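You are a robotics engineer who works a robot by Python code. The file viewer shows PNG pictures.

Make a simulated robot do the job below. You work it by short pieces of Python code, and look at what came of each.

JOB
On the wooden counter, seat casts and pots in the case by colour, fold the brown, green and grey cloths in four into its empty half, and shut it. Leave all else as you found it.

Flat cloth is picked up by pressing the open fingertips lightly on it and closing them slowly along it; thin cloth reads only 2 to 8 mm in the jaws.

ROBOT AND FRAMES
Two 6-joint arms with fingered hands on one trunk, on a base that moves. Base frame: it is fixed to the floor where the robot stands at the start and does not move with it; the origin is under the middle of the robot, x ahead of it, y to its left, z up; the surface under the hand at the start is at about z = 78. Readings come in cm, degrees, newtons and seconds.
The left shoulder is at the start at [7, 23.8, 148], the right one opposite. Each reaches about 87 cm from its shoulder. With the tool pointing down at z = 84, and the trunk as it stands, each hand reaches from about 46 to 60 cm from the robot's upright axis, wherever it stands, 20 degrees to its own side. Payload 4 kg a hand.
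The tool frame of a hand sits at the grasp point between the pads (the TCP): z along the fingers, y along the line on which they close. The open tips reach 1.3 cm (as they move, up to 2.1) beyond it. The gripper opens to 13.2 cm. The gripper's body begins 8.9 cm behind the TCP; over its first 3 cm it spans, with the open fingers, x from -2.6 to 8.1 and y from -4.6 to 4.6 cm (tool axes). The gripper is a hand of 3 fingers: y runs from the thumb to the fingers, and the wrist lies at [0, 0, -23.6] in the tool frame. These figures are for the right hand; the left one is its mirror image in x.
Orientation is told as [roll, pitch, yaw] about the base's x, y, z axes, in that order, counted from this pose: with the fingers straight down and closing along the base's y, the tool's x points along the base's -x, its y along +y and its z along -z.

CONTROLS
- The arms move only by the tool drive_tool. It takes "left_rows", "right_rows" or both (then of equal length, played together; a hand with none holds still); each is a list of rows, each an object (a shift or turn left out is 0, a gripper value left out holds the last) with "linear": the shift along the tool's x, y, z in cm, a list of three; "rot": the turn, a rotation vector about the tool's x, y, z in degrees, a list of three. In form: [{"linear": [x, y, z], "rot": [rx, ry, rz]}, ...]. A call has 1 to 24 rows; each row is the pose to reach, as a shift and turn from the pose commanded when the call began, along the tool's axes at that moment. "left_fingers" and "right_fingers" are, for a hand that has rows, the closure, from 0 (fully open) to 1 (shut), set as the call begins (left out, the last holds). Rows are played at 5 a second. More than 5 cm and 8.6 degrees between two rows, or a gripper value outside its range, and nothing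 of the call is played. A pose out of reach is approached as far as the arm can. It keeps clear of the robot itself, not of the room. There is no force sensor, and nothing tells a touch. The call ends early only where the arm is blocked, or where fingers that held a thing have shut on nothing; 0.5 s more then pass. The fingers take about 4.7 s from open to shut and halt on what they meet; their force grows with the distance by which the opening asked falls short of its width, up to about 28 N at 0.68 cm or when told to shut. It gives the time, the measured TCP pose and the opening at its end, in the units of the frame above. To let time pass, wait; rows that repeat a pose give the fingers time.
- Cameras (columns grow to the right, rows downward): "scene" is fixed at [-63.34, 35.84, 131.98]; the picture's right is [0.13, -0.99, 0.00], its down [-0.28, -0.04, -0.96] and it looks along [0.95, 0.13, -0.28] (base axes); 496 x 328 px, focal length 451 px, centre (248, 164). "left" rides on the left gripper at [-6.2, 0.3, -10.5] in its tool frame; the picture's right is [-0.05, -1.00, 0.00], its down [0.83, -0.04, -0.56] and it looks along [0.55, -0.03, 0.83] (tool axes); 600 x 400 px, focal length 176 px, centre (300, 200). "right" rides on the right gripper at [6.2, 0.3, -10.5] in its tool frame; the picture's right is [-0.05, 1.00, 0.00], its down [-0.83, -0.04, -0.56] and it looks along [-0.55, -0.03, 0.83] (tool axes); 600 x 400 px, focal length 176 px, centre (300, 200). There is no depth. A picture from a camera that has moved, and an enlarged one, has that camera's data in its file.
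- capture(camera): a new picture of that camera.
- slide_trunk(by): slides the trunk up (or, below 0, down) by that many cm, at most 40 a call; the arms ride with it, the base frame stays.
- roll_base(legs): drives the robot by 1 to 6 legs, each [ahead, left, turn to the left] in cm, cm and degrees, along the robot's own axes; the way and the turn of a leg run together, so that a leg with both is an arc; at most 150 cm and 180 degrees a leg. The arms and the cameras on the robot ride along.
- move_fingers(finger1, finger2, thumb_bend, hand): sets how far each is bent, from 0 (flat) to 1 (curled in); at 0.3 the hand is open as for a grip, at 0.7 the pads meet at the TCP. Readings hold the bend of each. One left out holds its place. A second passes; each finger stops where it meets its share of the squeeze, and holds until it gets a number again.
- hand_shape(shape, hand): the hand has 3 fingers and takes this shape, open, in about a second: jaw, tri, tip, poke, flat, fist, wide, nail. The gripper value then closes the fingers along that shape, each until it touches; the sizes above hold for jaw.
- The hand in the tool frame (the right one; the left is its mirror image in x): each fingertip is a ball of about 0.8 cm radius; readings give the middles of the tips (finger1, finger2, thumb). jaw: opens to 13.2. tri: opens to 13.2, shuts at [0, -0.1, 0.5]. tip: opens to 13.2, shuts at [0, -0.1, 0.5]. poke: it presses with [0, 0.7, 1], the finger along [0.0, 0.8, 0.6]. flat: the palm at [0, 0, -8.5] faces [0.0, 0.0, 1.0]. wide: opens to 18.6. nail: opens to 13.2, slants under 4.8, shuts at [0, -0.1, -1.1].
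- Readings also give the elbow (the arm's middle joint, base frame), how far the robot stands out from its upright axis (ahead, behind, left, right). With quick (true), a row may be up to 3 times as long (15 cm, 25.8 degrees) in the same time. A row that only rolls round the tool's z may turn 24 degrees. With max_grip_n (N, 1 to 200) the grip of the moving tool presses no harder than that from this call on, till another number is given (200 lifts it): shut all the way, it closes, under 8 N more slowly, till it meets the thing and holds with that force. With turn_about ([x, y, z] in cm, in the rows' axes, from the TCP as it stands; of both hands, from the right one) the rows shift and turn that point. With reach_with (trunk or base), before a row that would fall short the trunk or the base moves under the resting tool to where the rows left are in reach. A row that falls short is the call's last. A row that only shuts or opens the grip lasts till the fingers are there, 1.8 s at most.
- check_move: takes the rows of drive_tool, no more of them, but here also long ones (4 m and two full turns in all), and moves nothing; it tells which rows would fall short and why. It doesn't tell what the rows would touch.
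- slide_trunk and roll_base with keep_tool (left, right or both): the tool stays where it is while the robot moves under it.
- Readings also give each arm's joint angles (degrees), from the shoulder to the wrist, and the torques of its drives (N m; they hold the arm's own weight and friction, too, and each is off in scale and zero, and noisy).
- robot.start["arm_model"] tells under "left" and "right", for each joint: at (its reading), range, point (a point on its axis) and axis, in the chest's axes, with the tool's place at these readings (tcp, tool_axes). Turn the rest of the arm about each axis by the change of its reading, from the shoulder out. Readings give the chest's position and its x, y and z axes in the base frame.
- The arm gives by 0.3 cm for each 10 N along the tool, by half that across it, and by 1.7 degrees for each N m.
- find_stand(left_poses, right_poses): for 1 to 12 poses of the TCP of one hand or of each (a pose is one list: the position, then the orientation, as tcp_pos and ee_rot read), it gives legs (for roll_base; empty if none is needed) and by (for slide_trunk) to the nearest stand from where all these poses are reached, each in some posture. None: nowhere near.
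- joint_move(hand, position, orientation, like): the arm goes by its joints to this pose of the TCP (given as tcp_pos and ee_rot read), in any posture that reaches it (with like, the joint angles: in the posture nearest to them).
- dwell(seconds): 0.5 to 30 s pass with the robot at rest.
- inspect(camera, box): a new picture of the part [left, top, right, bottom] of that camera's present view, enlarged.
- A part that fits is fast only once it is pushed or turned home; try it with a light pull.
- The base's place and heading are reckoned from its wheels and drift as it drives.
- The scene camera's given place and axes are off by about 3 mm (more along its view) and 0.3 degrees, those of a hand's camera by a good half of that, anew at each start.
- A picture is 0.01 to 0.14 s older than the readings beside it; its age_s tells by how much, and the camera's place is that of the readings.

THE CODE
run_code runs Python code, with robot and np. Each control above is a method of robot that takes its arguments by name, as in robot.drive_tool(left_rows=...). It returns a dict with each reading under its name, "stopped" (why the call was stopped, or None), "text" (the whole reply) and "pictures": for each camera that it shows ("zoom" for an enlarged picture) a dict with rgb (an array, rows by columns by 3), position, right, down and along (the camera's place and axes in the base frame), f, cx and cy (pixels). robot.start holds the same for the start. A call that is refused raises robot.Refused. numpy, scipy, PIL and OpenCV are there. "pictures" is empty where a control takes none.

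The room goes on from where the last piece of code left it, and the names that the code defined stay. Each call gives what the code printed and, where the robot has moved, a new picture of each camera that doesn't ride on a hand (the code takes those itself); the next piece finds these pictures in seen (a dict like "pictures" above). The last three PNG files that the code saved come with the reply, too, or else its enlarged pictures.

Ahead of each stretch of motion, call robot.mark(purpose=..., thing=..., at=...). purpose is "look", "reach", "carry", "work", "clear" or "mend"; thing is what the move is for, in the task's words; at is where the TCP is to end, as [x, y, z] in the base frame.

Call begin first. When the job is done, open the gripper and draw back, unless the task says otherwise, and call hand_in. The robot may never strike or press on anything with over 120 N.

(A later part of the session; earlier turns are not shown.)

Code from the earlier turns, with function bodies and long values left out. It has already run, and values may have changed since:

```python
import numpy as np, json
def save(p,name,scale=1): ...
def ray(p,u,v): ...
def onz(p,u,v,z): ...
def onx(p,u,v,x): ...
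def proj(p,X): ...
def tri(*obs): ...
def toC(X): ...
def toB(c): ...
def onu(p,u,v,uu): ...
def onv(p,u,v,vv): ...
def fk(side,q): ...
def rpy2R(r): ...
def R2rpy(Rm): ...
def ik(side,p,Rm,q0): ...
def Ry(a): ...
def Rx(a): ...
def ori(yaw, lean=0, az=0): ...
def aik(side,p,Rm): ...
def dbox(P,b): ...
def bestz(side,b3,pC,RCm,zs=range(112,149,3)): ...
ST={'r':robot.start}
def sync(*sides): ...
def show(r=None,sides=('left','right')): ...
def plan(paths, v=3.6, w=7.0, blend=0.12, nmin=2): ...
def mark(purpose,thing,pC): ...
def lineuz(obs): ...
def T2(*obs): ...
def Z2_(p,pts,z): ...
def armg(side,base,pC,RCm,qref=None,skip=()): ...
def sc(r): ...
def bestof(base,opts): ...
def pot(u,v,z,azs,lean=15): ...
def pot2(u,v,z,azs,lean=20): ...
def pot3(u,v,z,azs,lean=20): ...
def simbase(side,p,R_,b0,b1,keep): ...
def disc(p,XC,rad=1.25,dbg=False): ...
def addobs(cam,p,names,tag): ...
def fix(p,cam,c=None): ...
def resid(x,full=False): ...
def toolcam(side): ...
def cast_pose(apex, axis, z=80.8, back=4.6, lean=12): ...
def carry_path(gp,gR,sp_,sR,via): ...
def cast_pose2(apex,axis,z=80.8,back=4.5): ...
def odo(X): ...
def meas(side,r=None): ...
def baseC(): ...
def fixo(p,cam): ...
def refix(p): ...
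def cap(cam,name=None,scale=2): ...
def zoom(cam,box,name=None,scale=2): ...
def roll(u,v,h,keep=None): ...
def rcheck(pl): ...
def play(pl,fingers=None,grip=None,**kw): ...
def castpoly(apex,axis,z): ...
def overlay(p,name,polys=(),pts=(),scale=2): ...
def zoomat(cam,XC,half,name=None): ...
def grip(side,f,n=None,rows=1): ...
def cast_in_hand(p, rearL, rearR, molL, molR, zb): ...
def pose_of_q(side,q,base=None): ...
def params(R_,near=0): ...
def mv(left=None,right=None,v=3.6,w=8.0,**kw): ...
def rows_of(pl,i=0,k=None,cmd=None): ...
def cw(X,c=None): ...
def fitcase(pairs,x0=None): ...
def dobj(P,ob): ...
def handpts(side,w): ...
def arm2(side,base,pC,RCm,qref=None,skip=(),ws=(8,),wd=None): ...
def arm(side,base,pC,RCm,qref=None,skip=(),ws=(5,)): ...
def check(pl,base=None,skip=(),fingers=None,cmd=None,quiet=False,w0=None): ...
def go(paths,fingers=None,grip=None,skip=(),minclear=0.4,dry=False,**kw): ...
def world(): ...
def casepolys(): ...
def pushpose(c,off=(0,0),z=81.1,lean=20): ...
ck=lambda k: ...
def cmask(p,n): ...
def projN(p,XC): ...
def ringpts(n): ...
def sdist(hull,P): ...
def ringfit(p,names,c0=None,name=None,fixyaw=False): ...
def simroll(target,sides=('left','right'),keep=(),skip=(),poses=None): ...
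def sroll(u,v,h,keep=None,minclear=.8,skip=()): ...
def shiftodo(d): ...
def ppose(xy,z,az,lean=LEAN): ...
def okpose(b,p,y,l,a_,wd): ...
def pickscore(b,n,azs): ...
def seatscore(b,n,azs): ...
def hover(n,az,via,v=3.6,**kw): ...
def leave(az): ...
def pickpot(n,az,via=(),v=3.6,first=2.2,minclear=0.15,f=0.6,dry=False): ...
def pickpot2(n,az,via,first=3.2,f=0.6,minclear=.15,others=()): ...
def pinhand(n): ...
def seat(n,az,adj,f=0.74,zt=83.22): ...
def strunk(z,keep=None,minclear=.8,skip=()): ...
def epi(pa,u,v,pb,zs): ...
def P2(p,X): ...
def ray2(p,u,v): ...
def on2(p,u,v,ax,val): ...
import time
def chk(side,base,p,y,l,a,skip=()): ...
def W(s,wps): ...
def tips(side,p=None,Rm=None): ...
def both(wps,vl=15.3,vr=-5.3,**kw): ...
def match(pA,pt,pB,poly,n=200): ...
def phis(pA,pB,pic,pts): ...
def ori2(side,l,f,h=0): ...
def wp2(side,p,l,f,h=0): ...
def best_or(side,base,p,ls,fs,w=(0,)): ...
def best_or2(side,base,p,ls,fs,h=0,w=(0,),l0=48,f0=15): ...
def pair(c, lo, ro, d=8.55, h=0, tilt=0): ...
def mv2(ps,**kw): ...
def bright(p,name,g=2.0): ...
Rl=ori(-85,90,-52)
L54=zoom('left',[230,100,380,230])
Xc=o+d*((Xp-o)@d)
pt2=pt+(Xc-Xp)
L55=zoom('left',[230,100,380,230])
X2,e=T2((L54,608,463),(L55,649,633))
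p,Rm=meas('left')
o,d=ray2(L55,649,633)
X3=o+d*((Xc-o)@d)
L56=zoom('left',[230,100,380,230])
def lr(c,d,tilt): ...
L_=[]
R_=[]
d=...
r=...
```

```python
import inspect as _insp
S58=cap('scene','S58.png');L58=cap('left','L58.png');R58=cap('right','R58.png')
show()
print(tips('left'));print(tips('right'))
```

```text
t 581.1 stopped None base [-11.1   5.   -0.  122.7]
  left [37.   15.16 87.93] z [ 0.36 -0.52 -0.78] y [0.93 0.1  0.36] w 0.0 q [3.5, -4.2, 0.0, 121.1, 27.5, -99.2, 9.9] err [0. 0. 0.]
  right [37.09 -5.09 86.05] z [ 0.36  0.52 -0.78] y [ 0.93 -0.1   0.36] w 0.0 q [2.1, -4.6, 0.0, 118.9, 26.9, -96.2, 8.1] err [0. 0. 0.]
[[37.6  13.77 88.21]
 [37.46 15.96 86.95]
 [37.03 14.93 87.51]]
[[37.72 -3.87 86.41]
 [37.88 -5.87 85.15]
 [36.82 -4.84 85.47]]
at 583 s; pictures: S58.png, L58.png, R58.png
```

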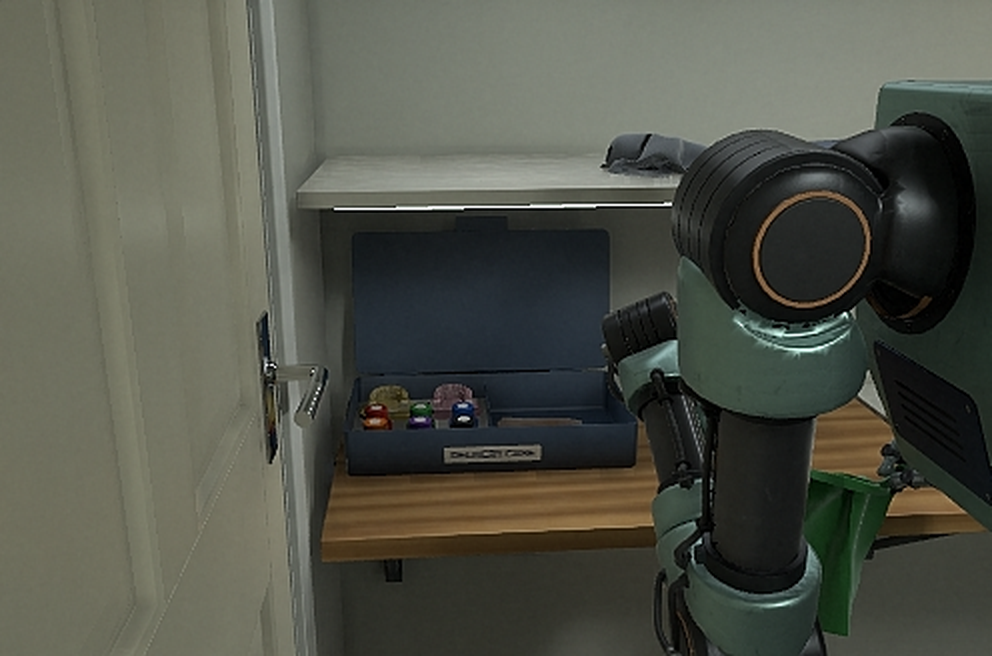

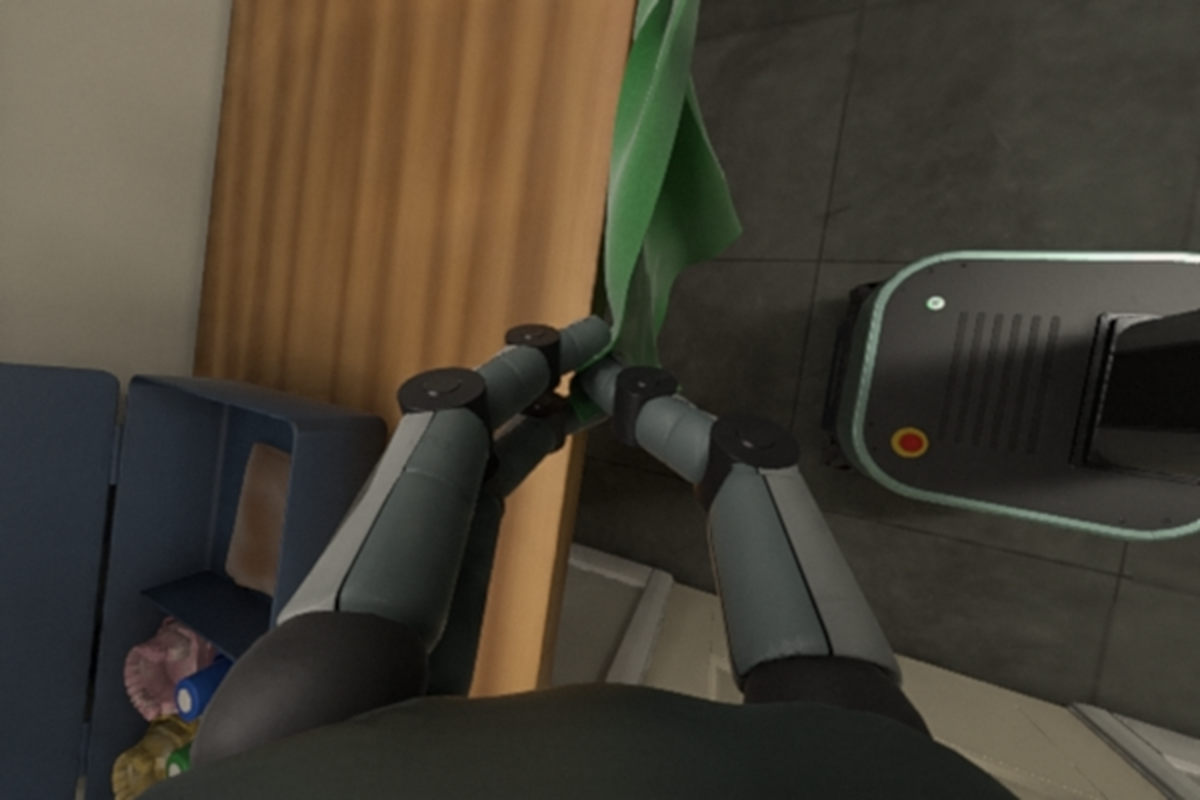

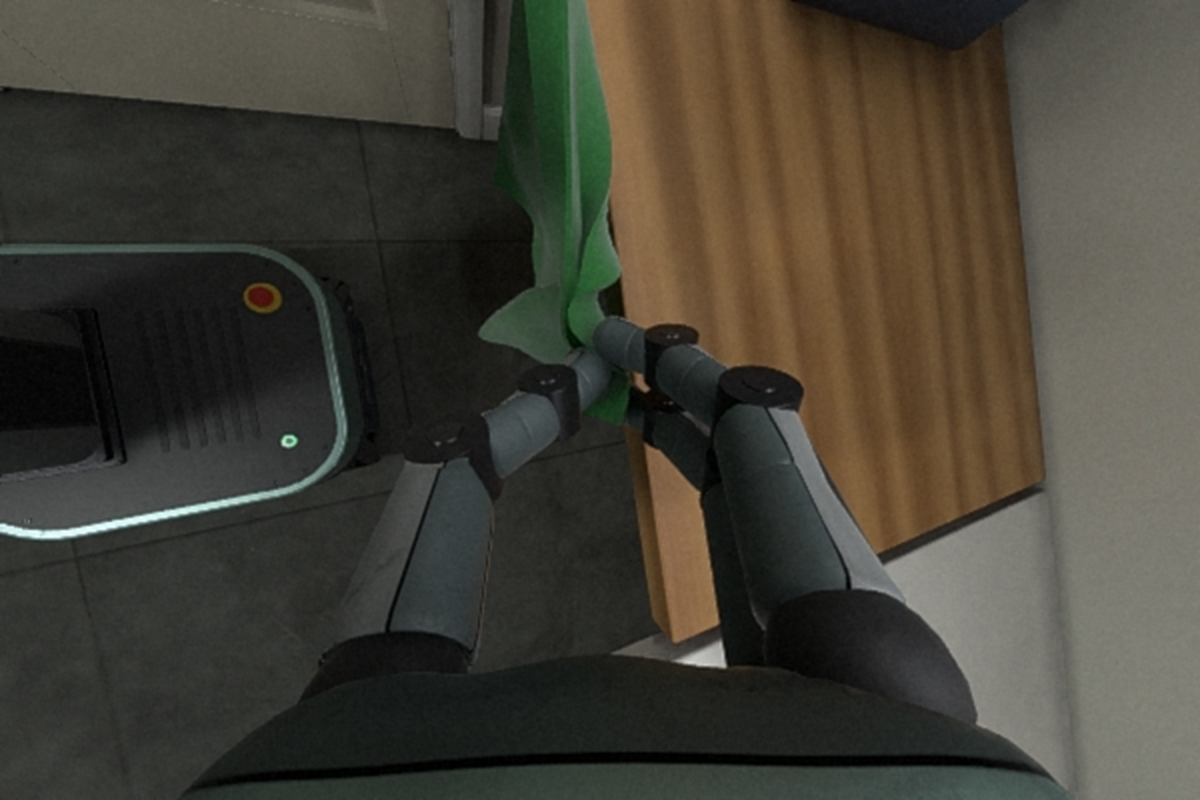

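```python
Zs=zoom('scene',(385,215,475,328),None);bright(Zs,'Zs.png',1.8)
Zr=zoom('right',(200,0,360,230),None);bright(Zr,'Zr.png',1.3)
Zl=zoom('left',(260,0,420,230),None);bright(Zl,'Zl.png',1.3)
print(Zs['rgb'].shape,Zr['rgb'].shape)
```

```text
(328, 496, 3) (400, 600, 3)
at 583 s; pictures: Zs.png, Zr.png, Zl.png
```

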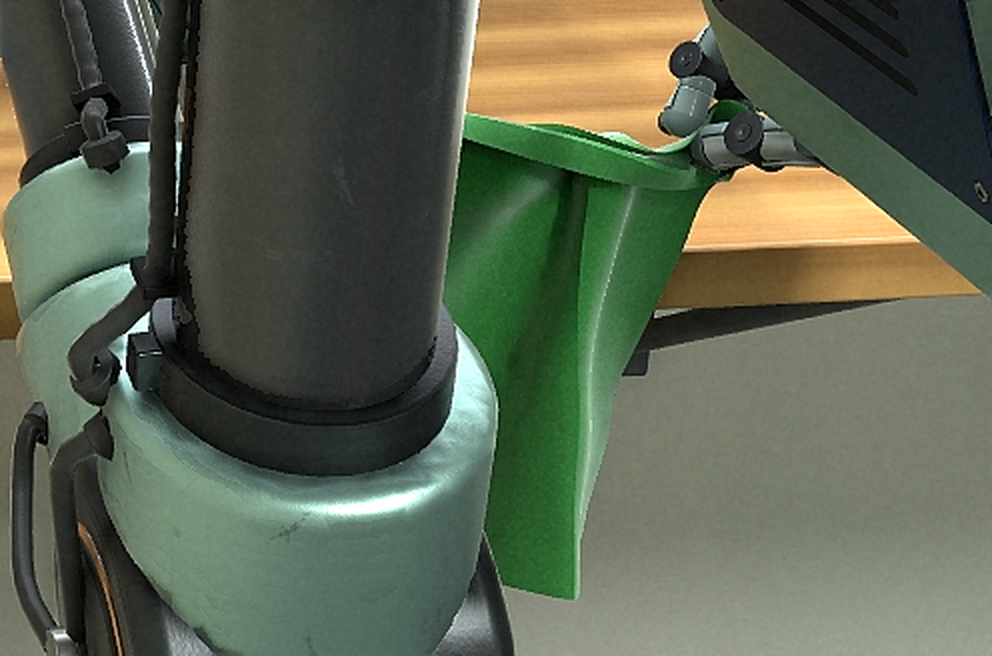

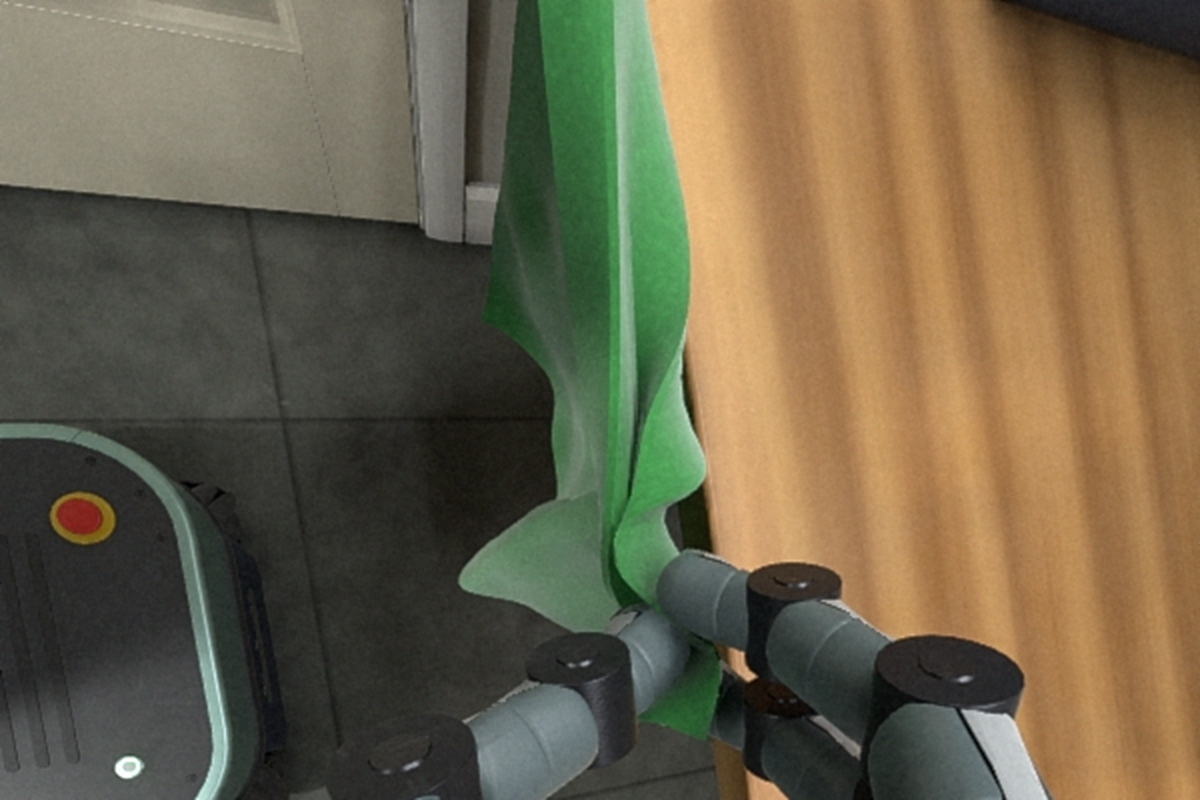

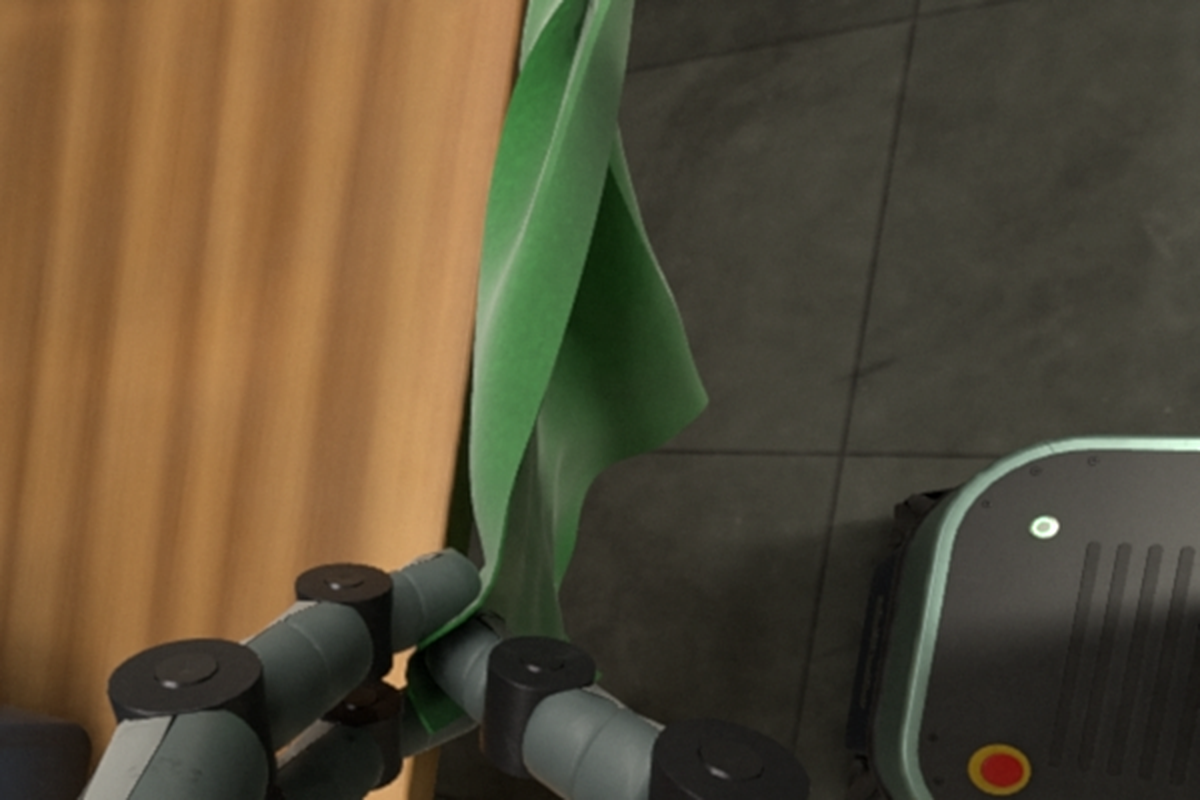

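```python
print(T2((Zs,578,598),(Zl,707,402),(Zr,460,581)))
print(T2((Zl,707,402),(Zr,460,581)))
print(T2((Zs,578,598),(Zl,707,402)))
# left lower corner
for z in (64,66,68): print(z,on2(Zr,484,319,2,z))
for pt in [(700,205),(650,320),(600,460),(585,190),(465,115),(690,185)]:
    print(pt,on2(Zs,*pt,0,37.0),on2(Zs,*pt,0,35.0))
```

```text
(array([34.08,  0.29, 66.62]), [0.34, 0.18, 0.34])
(array([34.16,  0.47, 66.69]), [0.2, 0.2])
(array([33.91,  0.2 , 66.58]), [0.21, 0.21])
64 [37.78 14.49 64.  ]
66 [37.5  13.31 66.  ]
68 [37.21 12.13 68.  ]
(700, 205) [37.   -4.76 82.53] [35.   -3.59 83.61]
(650, 320) [37.   -3.29 77.41] [35.   -2.15 78.61]
(600, 460) [37.   -1.92 70.97] [35.   -0.81 72.31]
(585, 190) [37.    0.12 83.41] [35.    1.19 84.48]
(465, 115) [37.    5.42 86.91] [35.    6.37 87.9 ]
(690, 185) [37.   -4.23 83.44] [35.   -3.07 84.5 ]
at 583 s; pictures: none, as the robot has not moved
```

```python
for s in ('left','right'):
    p,Rm=meas(s);print(s,p+0.55*Rm[:,2])
ps=[pair((37.6,4.2,87.0),(32,22),(20,22),d=20.6,tilt=6)]
print(ps)
mv2(ps,v=1.0,w=4,dry=True)
```

```text
left [37.2  14.88 87.5 ]
right [37.29 -4.81 85.62]
[[(array([37.43, 14.74, 88.51]), np.float64(-96.38046307995185), np.float64(38.159251593205205), np.float64(-59.057486968371386)), (array([37.41, -6.23, 86.4 ]), np.float64(-86.07396928501748), np.float64(29.39369501438356), np.float64(44.17493165056889))]]
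left 5 rows; [] margin (10.0, 3, array([   6.,   -4.,    0.,  119.,   29., -101.,    7.])) dq 2 end [   7.   -4.    0.  118.   29. -102.    6.]
right 5 rows; [] margin (-10.5, 5, array([   5.,  -14.,    0.,  119.,    7., -103.,   -3.])) dq 6 end [   5.  -14.    0.  119.    7. -103.   -3.]
NOT RUN: right hand would fall short: row 4, 5 (row 4: the arm would meet the robot's body; short by 0.3 cm and 4.0 degrees; the last pose is in reach with the trunk moved by 15.0 cm; with reach_with the robot looks for a place from which the rows are in reach)
at 583 s; pictures: scene
```

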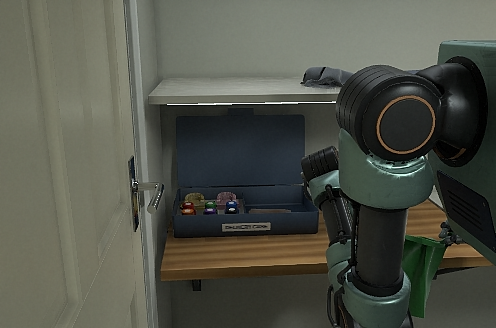

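```python
def lf(side,pp,lat,fw,yaw=-90):
    # pinch point pp, lateral and forward lean as slopes
    z=np.array([np.tan(np.radians(fw)),(-1 if side=='left' else 1)*np.tan(np.radians(lat)),-1.]);z/=np.linalg.norm(z)
    le=np.degrees(np.arccos(-z[2]));az=np.degrees(np.arctan2(z[1],z[0]))
    return (np.array(pp,float)-0.55*z,yaw,le,az)
pl,pr=lr((37.6,2.9,87.0),20.55,6)
a_,b_=lf('left',pl,34,24),lf('right',pr,22,24);print(a_,b_)
mv(left=[a_],right=[b_],v=1.0,w=4,dry=True)
```

```text
(array([37.41, 13.41, 88.5 ]), -90, np.float64(38.9452095142316), np.float64(-56.572049121413336)) (array([37.39, -7.51, 86.4 ]), -90, np.float64(31.01513652779379), np.float64(42.22241533729502))
left 4 rows; [] margin (1.0, 4, array([   5.,   -8.,    0.,  119.,   24., -101.,    9.])) dq 2 end [   5.   -8.    0.  119.   24. -101.    9.]
right 4 rows; [] margin (-2.9, 4, array([   4.,  -10.,    0.,  121.,   11., -101.,    3.])) dq 6 end [   4.  -10.    0.  121.   11. -101.    3.]
at 583 s; pictures: scene
```

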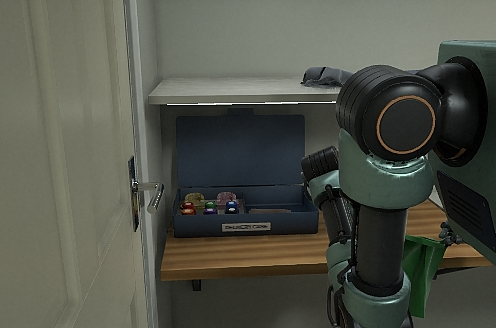

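```python
pl,pr=lr((37.6,2.9,87.0),20.55,6)
a_,b_=lf('left',pl,34,24),lf('right',pr,23.5,24)
mark('work','green cloth',b_[0])
r=mv(left=[a_],right=[b_],v=1.0,w=4)
time.sleep(1.0)
Zs=zoom('scene',(385,215,475,328),None);bright(Zs,'Zs.png',1.8)
Zr=zoom('right',(200,0,360,230),None);bright(Zr,'Zr.png',1.3)
Zl=zoom('left',(260,0,420,230),None);bright(Zl,'Zl.png',1.3)
print(ST['r']['left_fingertips'],ST['r']['right_fingertips'])
```

```text
left 4 rows; [] margin (1.0, 4, array([   5.,   -8.,    0.,  119.,   24., -101.,    9.])) dq 2 end [   5.   -8.    0.  119.   24. -101.    9.]
right 4 rows; [] margin (0.7, 4, array([   4.,   -8.,    0.,  121.,   14., -101.,    4.])) dq 4 end [   4.   -8.    0.  121.   14. -101.    4.]
t 584.0 stopped None base [-11.2   4.9  -0.  122.7]
  left [37.33 13.27 88.39] z [ 0.35 -0.52 -0.78] y [0.93 0.11 0.34] w 0.0 q [5.0, -9.4, 0.0, 120.0, 23.1, -101.4, 8.7] err [-0.08 -0.14 -0.11]
  right [37.35 -7.51 86.39] z [ 0.38  0.37 -0.85] y [ 0.92 -0.08  0.38] w 0.0 q [3.5, -7.7, 0.0, 121.1, 15.0, -100.9, 4.9] err [-0.04  0.01 -0.  ]
[[-1.26, 0.52, 0.72], [1.23, 0.15, 0.52], [0.02, -0.15, 0.46]] [[1.16, 0.59, 0.58], [-1.21, 0.49, 0.58], [-0.06, -0.49, 0.48]]
at 586 s; pictures: scene, Zs.png, Zr.png, Zl.png
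```

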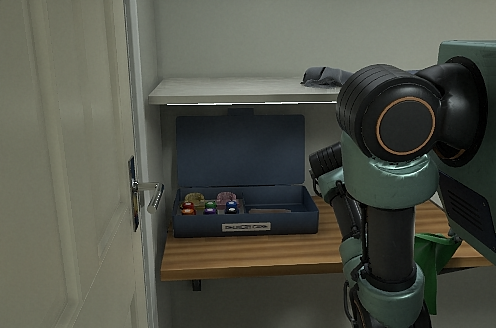

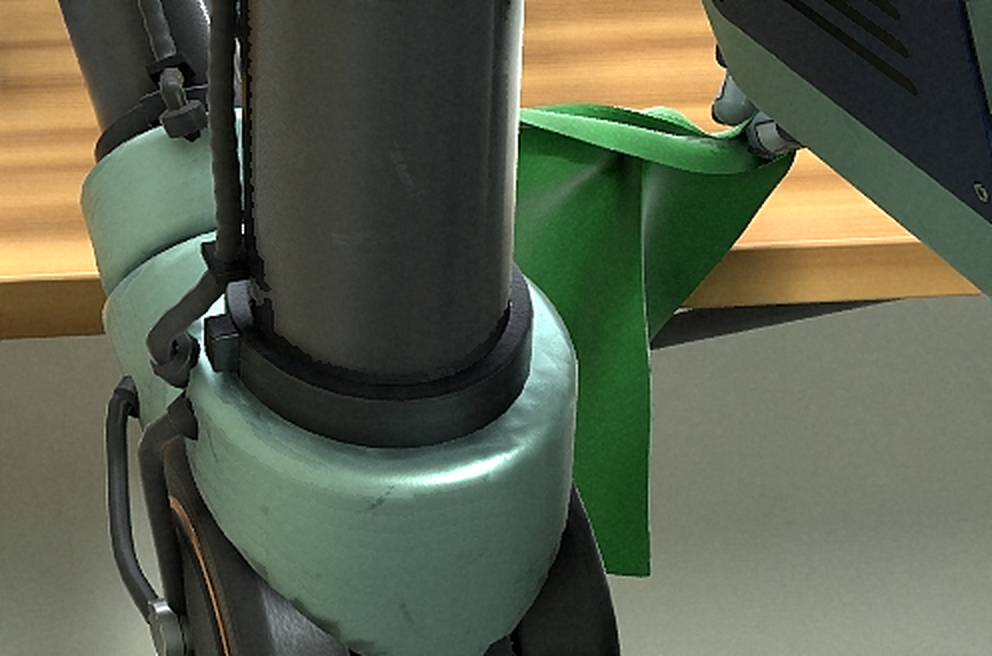

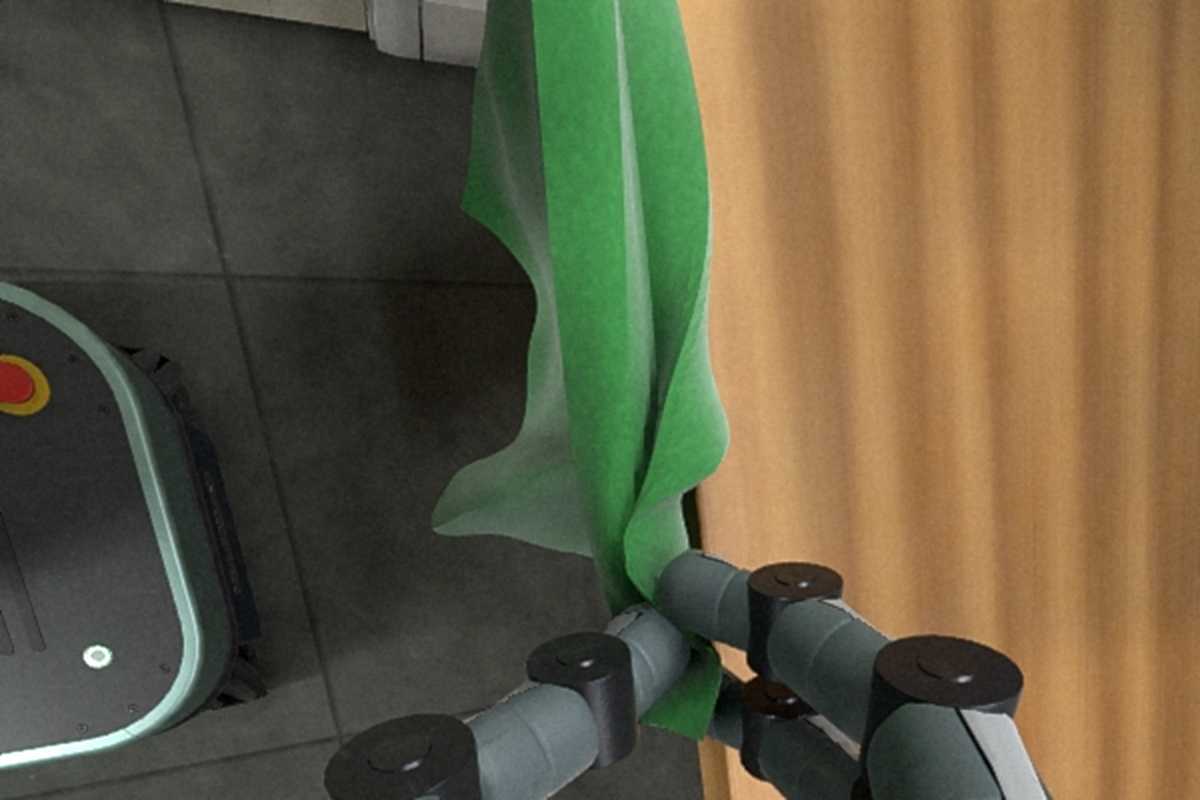

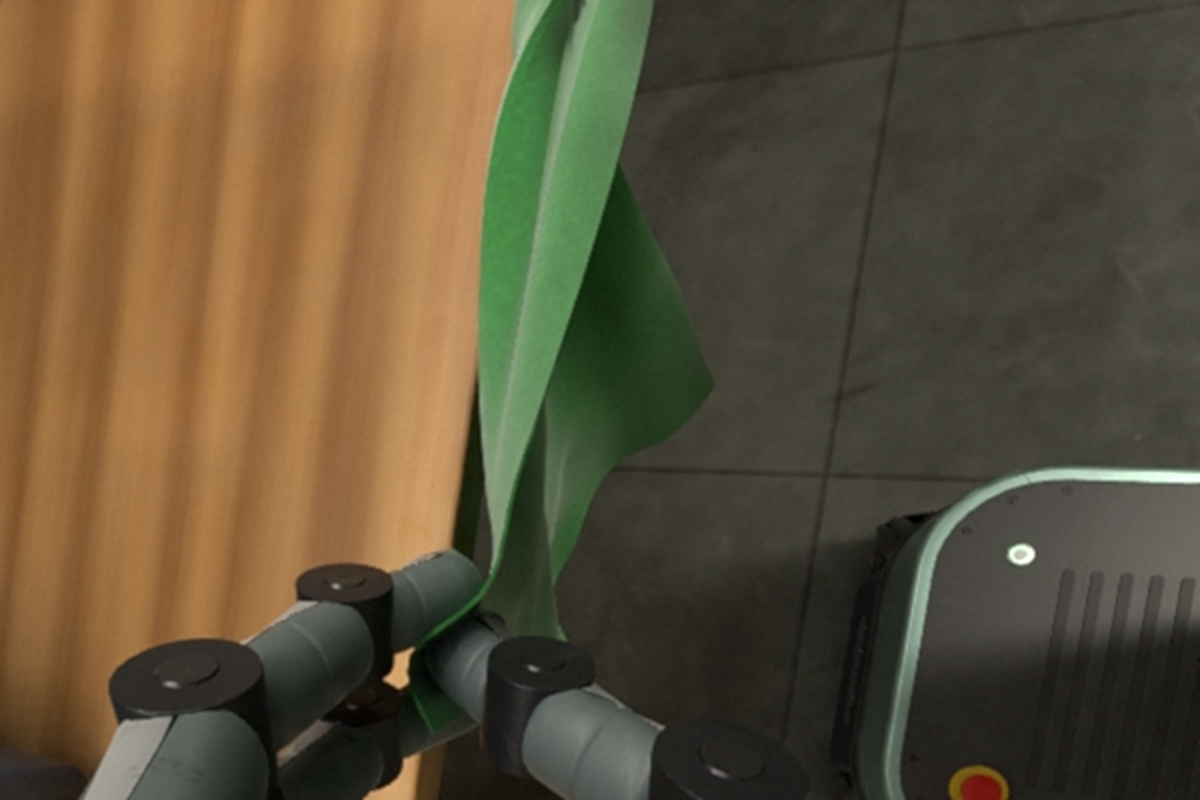

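```python
Zs2=zoom('scene',(425,225,475,275),None);bright(Zs2,'Zs2.png',2.2)
Zr2=zoom('right',(270,90,350,220),None);bright(Zr2,'Zr2.png',1.4)
Zl2=zoom('left',(240,0,380,90),None);bright(Zl2,'Zl2.png',1.4)
print(Zr2['position'],toC(Zr2['position']),toC(Zl2['position']))
```

```text
[33.8   1.63 97.68] [33.36 -5.66 97.68] [33.51 13.67 99.68]
at 586 s; pictures: Zs2.png, Zr2.png, Zl2.png
```

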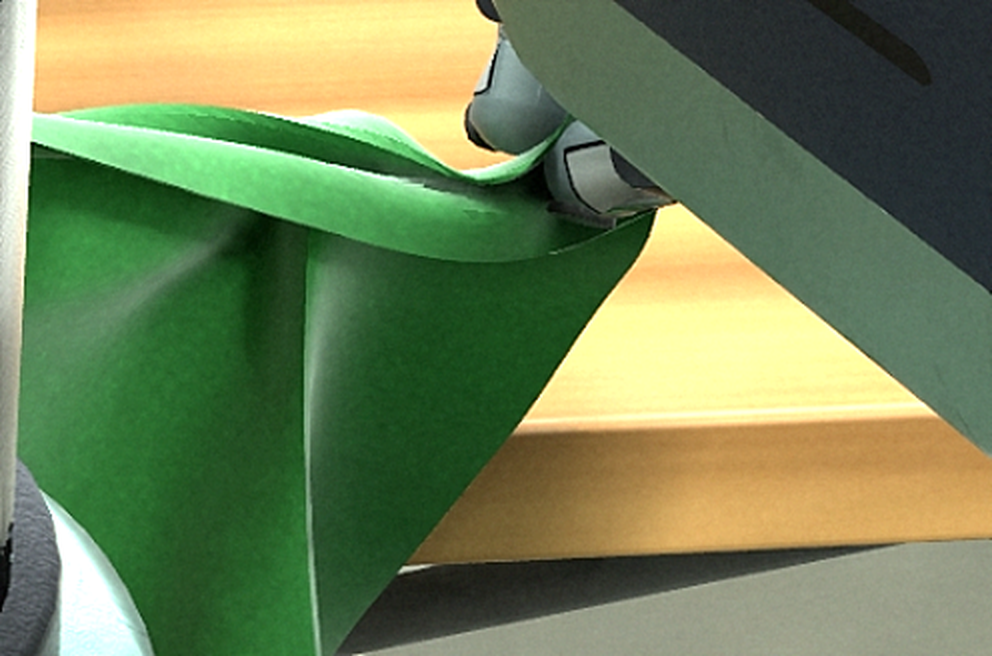

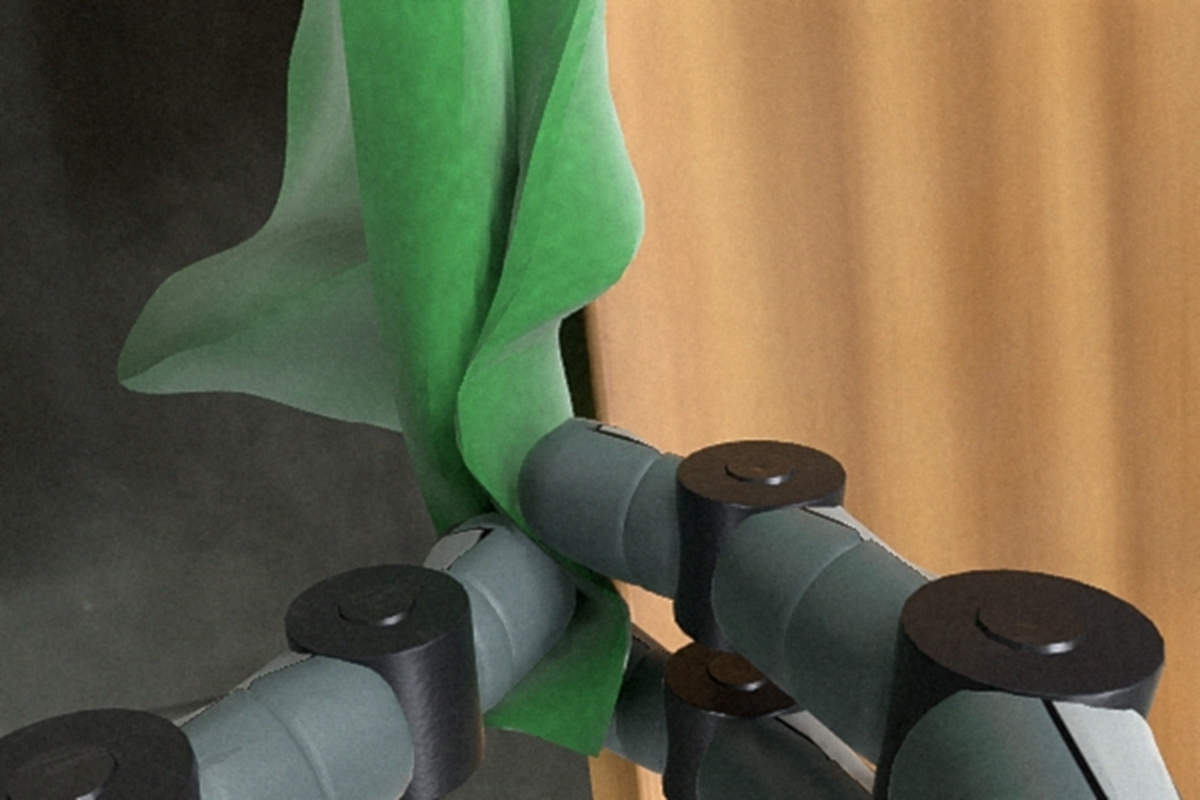

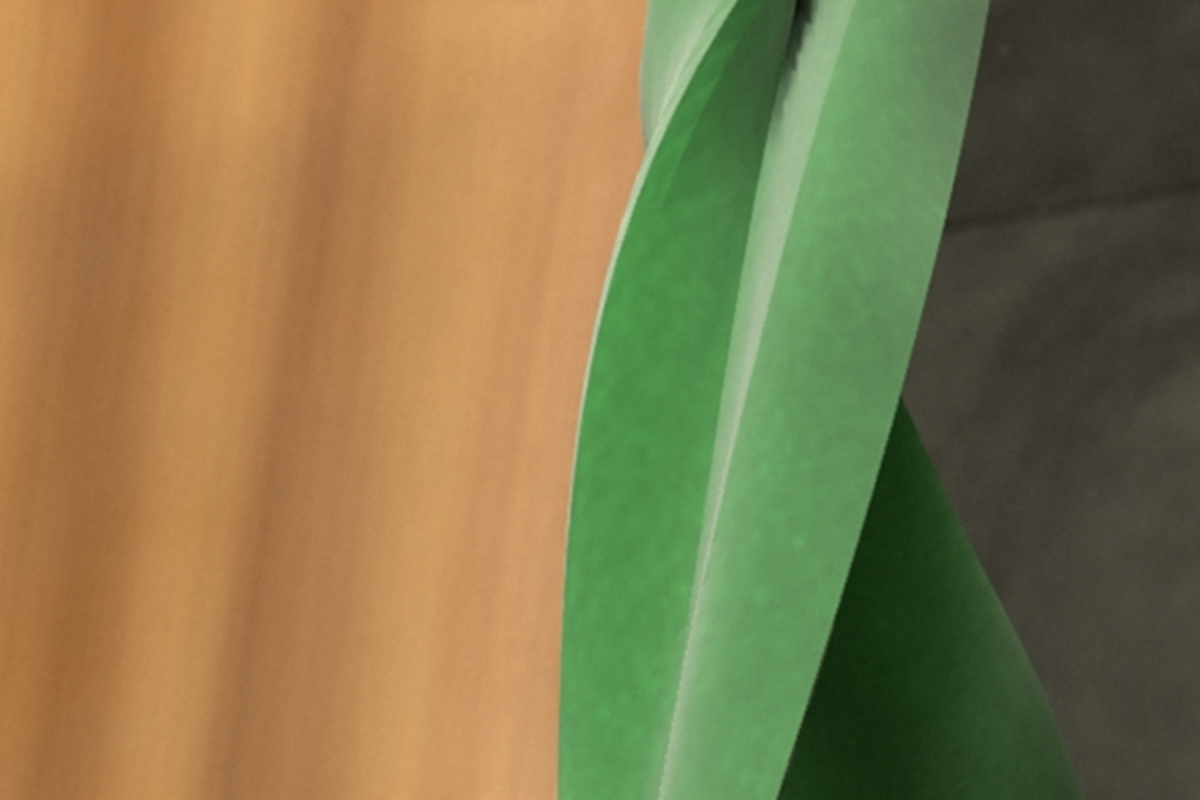

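```python
def two(c,d,du,dz,ll,rl):
    # centre of the pinches c; right pinch du less far, dz lower; ll/rl (lateral, forward)
    dv=np.sqrt(d*d-du*du-dz*dz);e=np.array([du,dv,dz])/2
    return [lf('left',np.array(c)+e,*ll),lf('right',np.array(c)-e,*rl)]
ps=[two((41,3.6,86.2),20.4,0.5,2.0,(34,24),(31,24)),two((46,5.0,85.0),20.4,1.4,1.4,(32,24),(33,24)),two((52,6.0,83.2),20.4,2.1,0.7,(32,25),(33,25))]
mark('work','green cloth',ps[-1][1][0])
r=mv2(ps,v=2.2,w=6)
time.sleep(.6)
S59=cap('scene','S59.png');L59=cap('left','L59.png');R59=cap('right','R59.png')
```

```text
left 9 rows; [('cright', 2.85, 'f1', 9), ('cfront', 2.94, 'f1', 9)] margin (2.3, 1, array([   6.,   -8.,    0.,  118.,   25., -101.,    9.])) dq 6 end [ 28.  -1.   0.  80.  29. -84.   3.]
right 9 rows; [] margin (3.1, 1, array([   5.,   -7.,    0.,  119.,   16., -100.,    5.])) dq 8 end [ 24.  -4.   0.  85.  27. -84.   4.]
t 587.9 stopped None base [-11.    5.   -0.  122.7]
  left [52.86 16.42 83.83] z [ 0.36 -0.49 -0.79] y [0.93 0.1  0.36] w 0.0 q [27.5, -0.9, 0.0, 80.8, 28.8, -84.3, 3.6] err [ 0.01  0.01 -0.15]
  right [50.69 -4.46 83.22] z [ 0.36  0.51 -0.78] y [ 0.93 -0.1   0.36] w 0.0 q [23.4, -3.5, 0.0, 85.4, 27.3, -84.7, 4.0] err [-0.06 -0.04 -0.06]
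at 588 s; pictures: scene, S59.png, L59.png, R59.png
```

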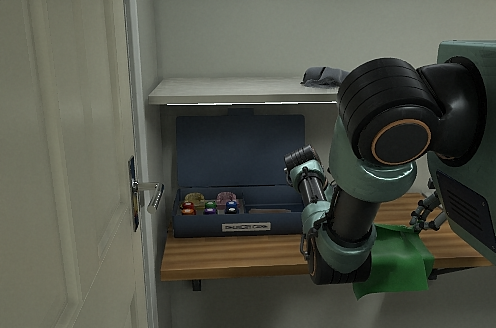

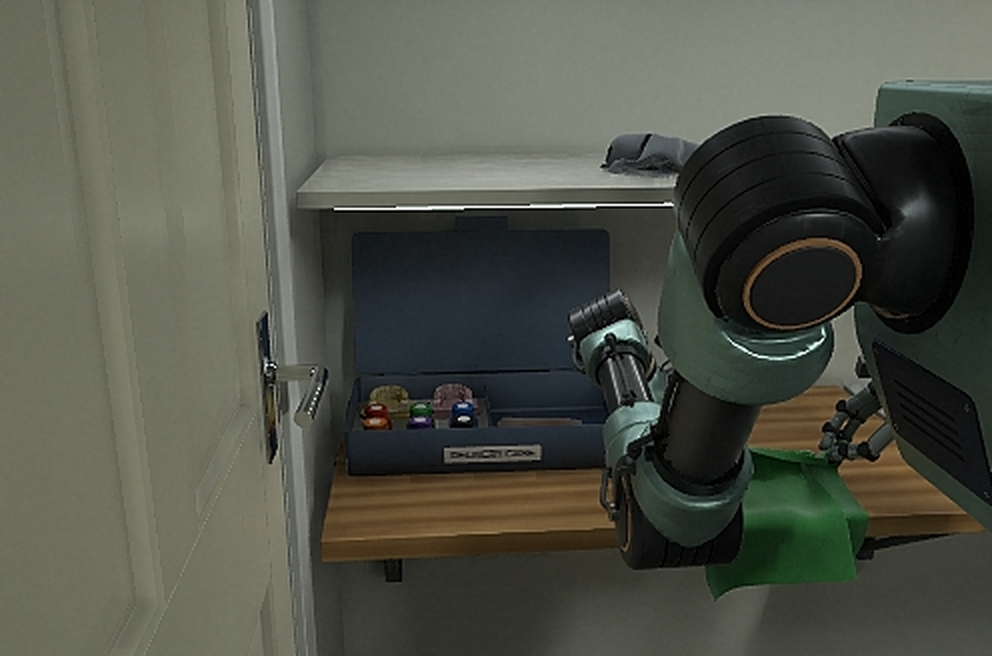

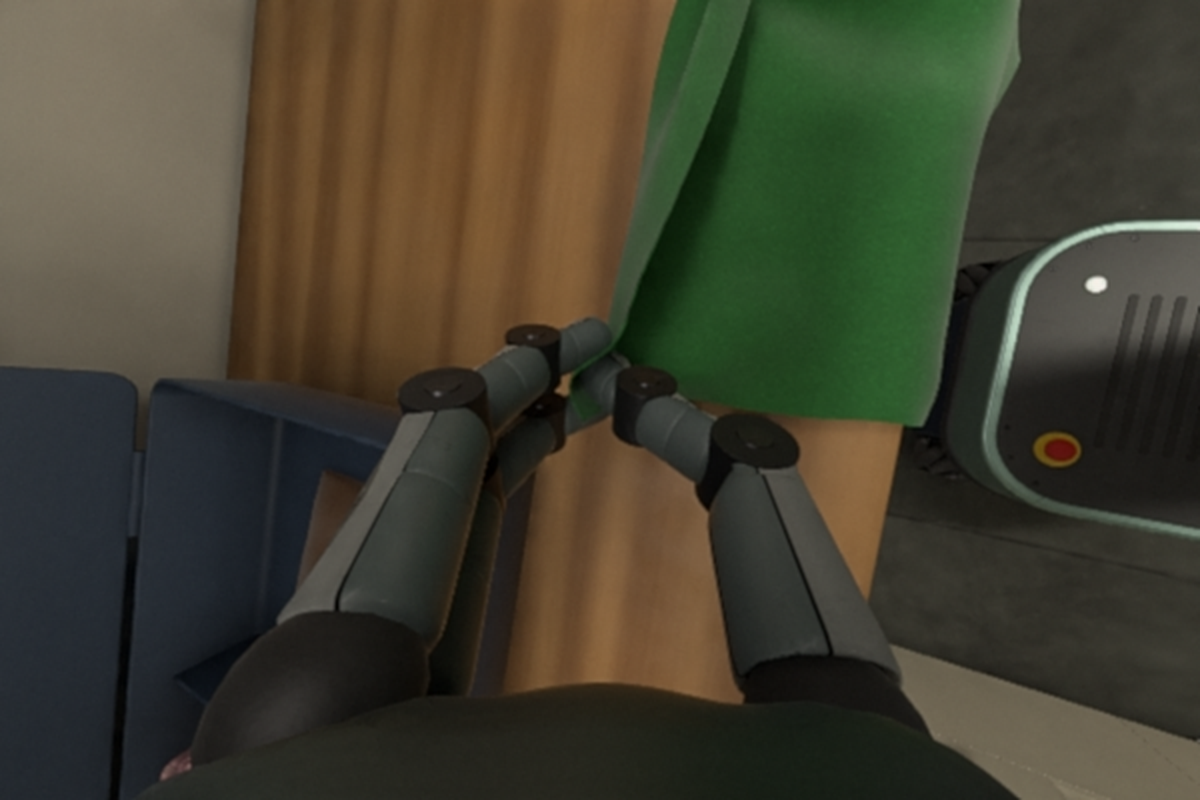

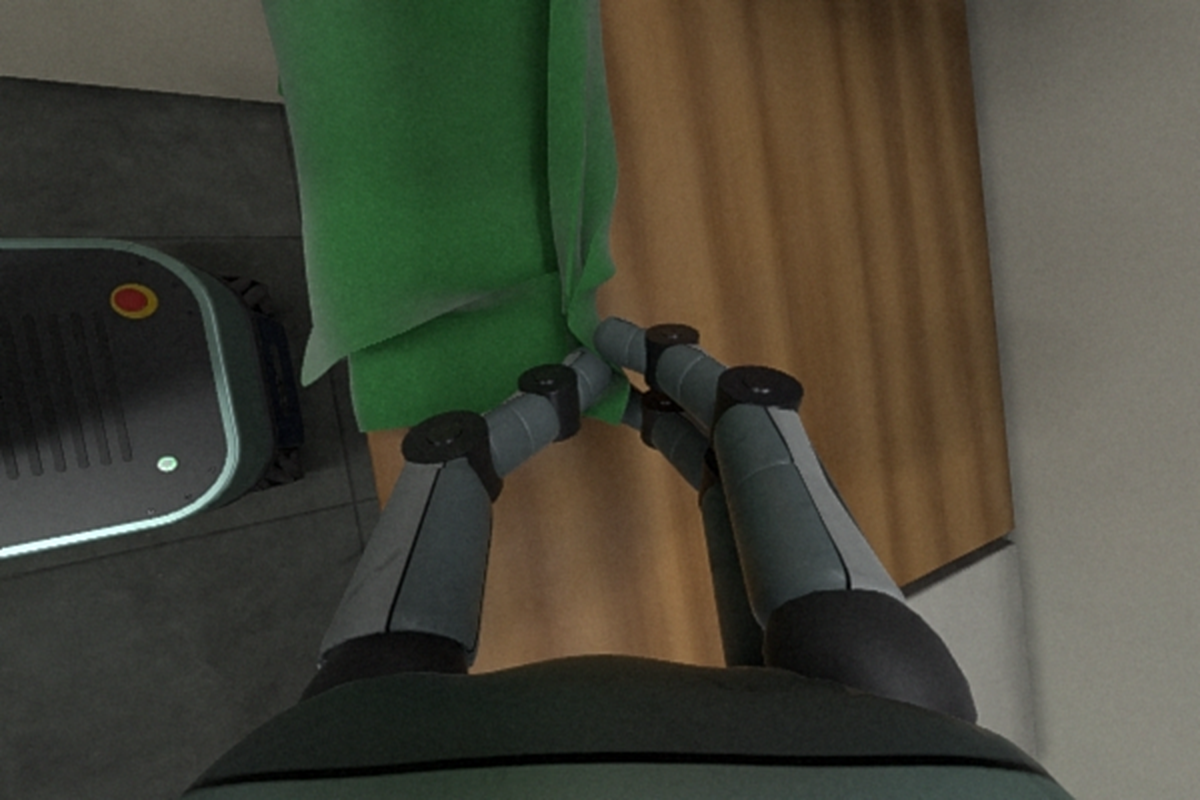

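```python
Zs2=zoom('scene',(385,215,445,300),None);bright(Zs2,'Zs2.png',2.0)
Zr2=zoom('right',(230,90,350,220),None);bright(Zr2,'Zr2.png',1.6)
Zr3=zoom('right',(140,100,280,230),None);bright(Zr3,'Zr3.png',1.6)
```

```text
at 588 s; pictures: Zs2.png, Zr2.png, Zr3.png
```

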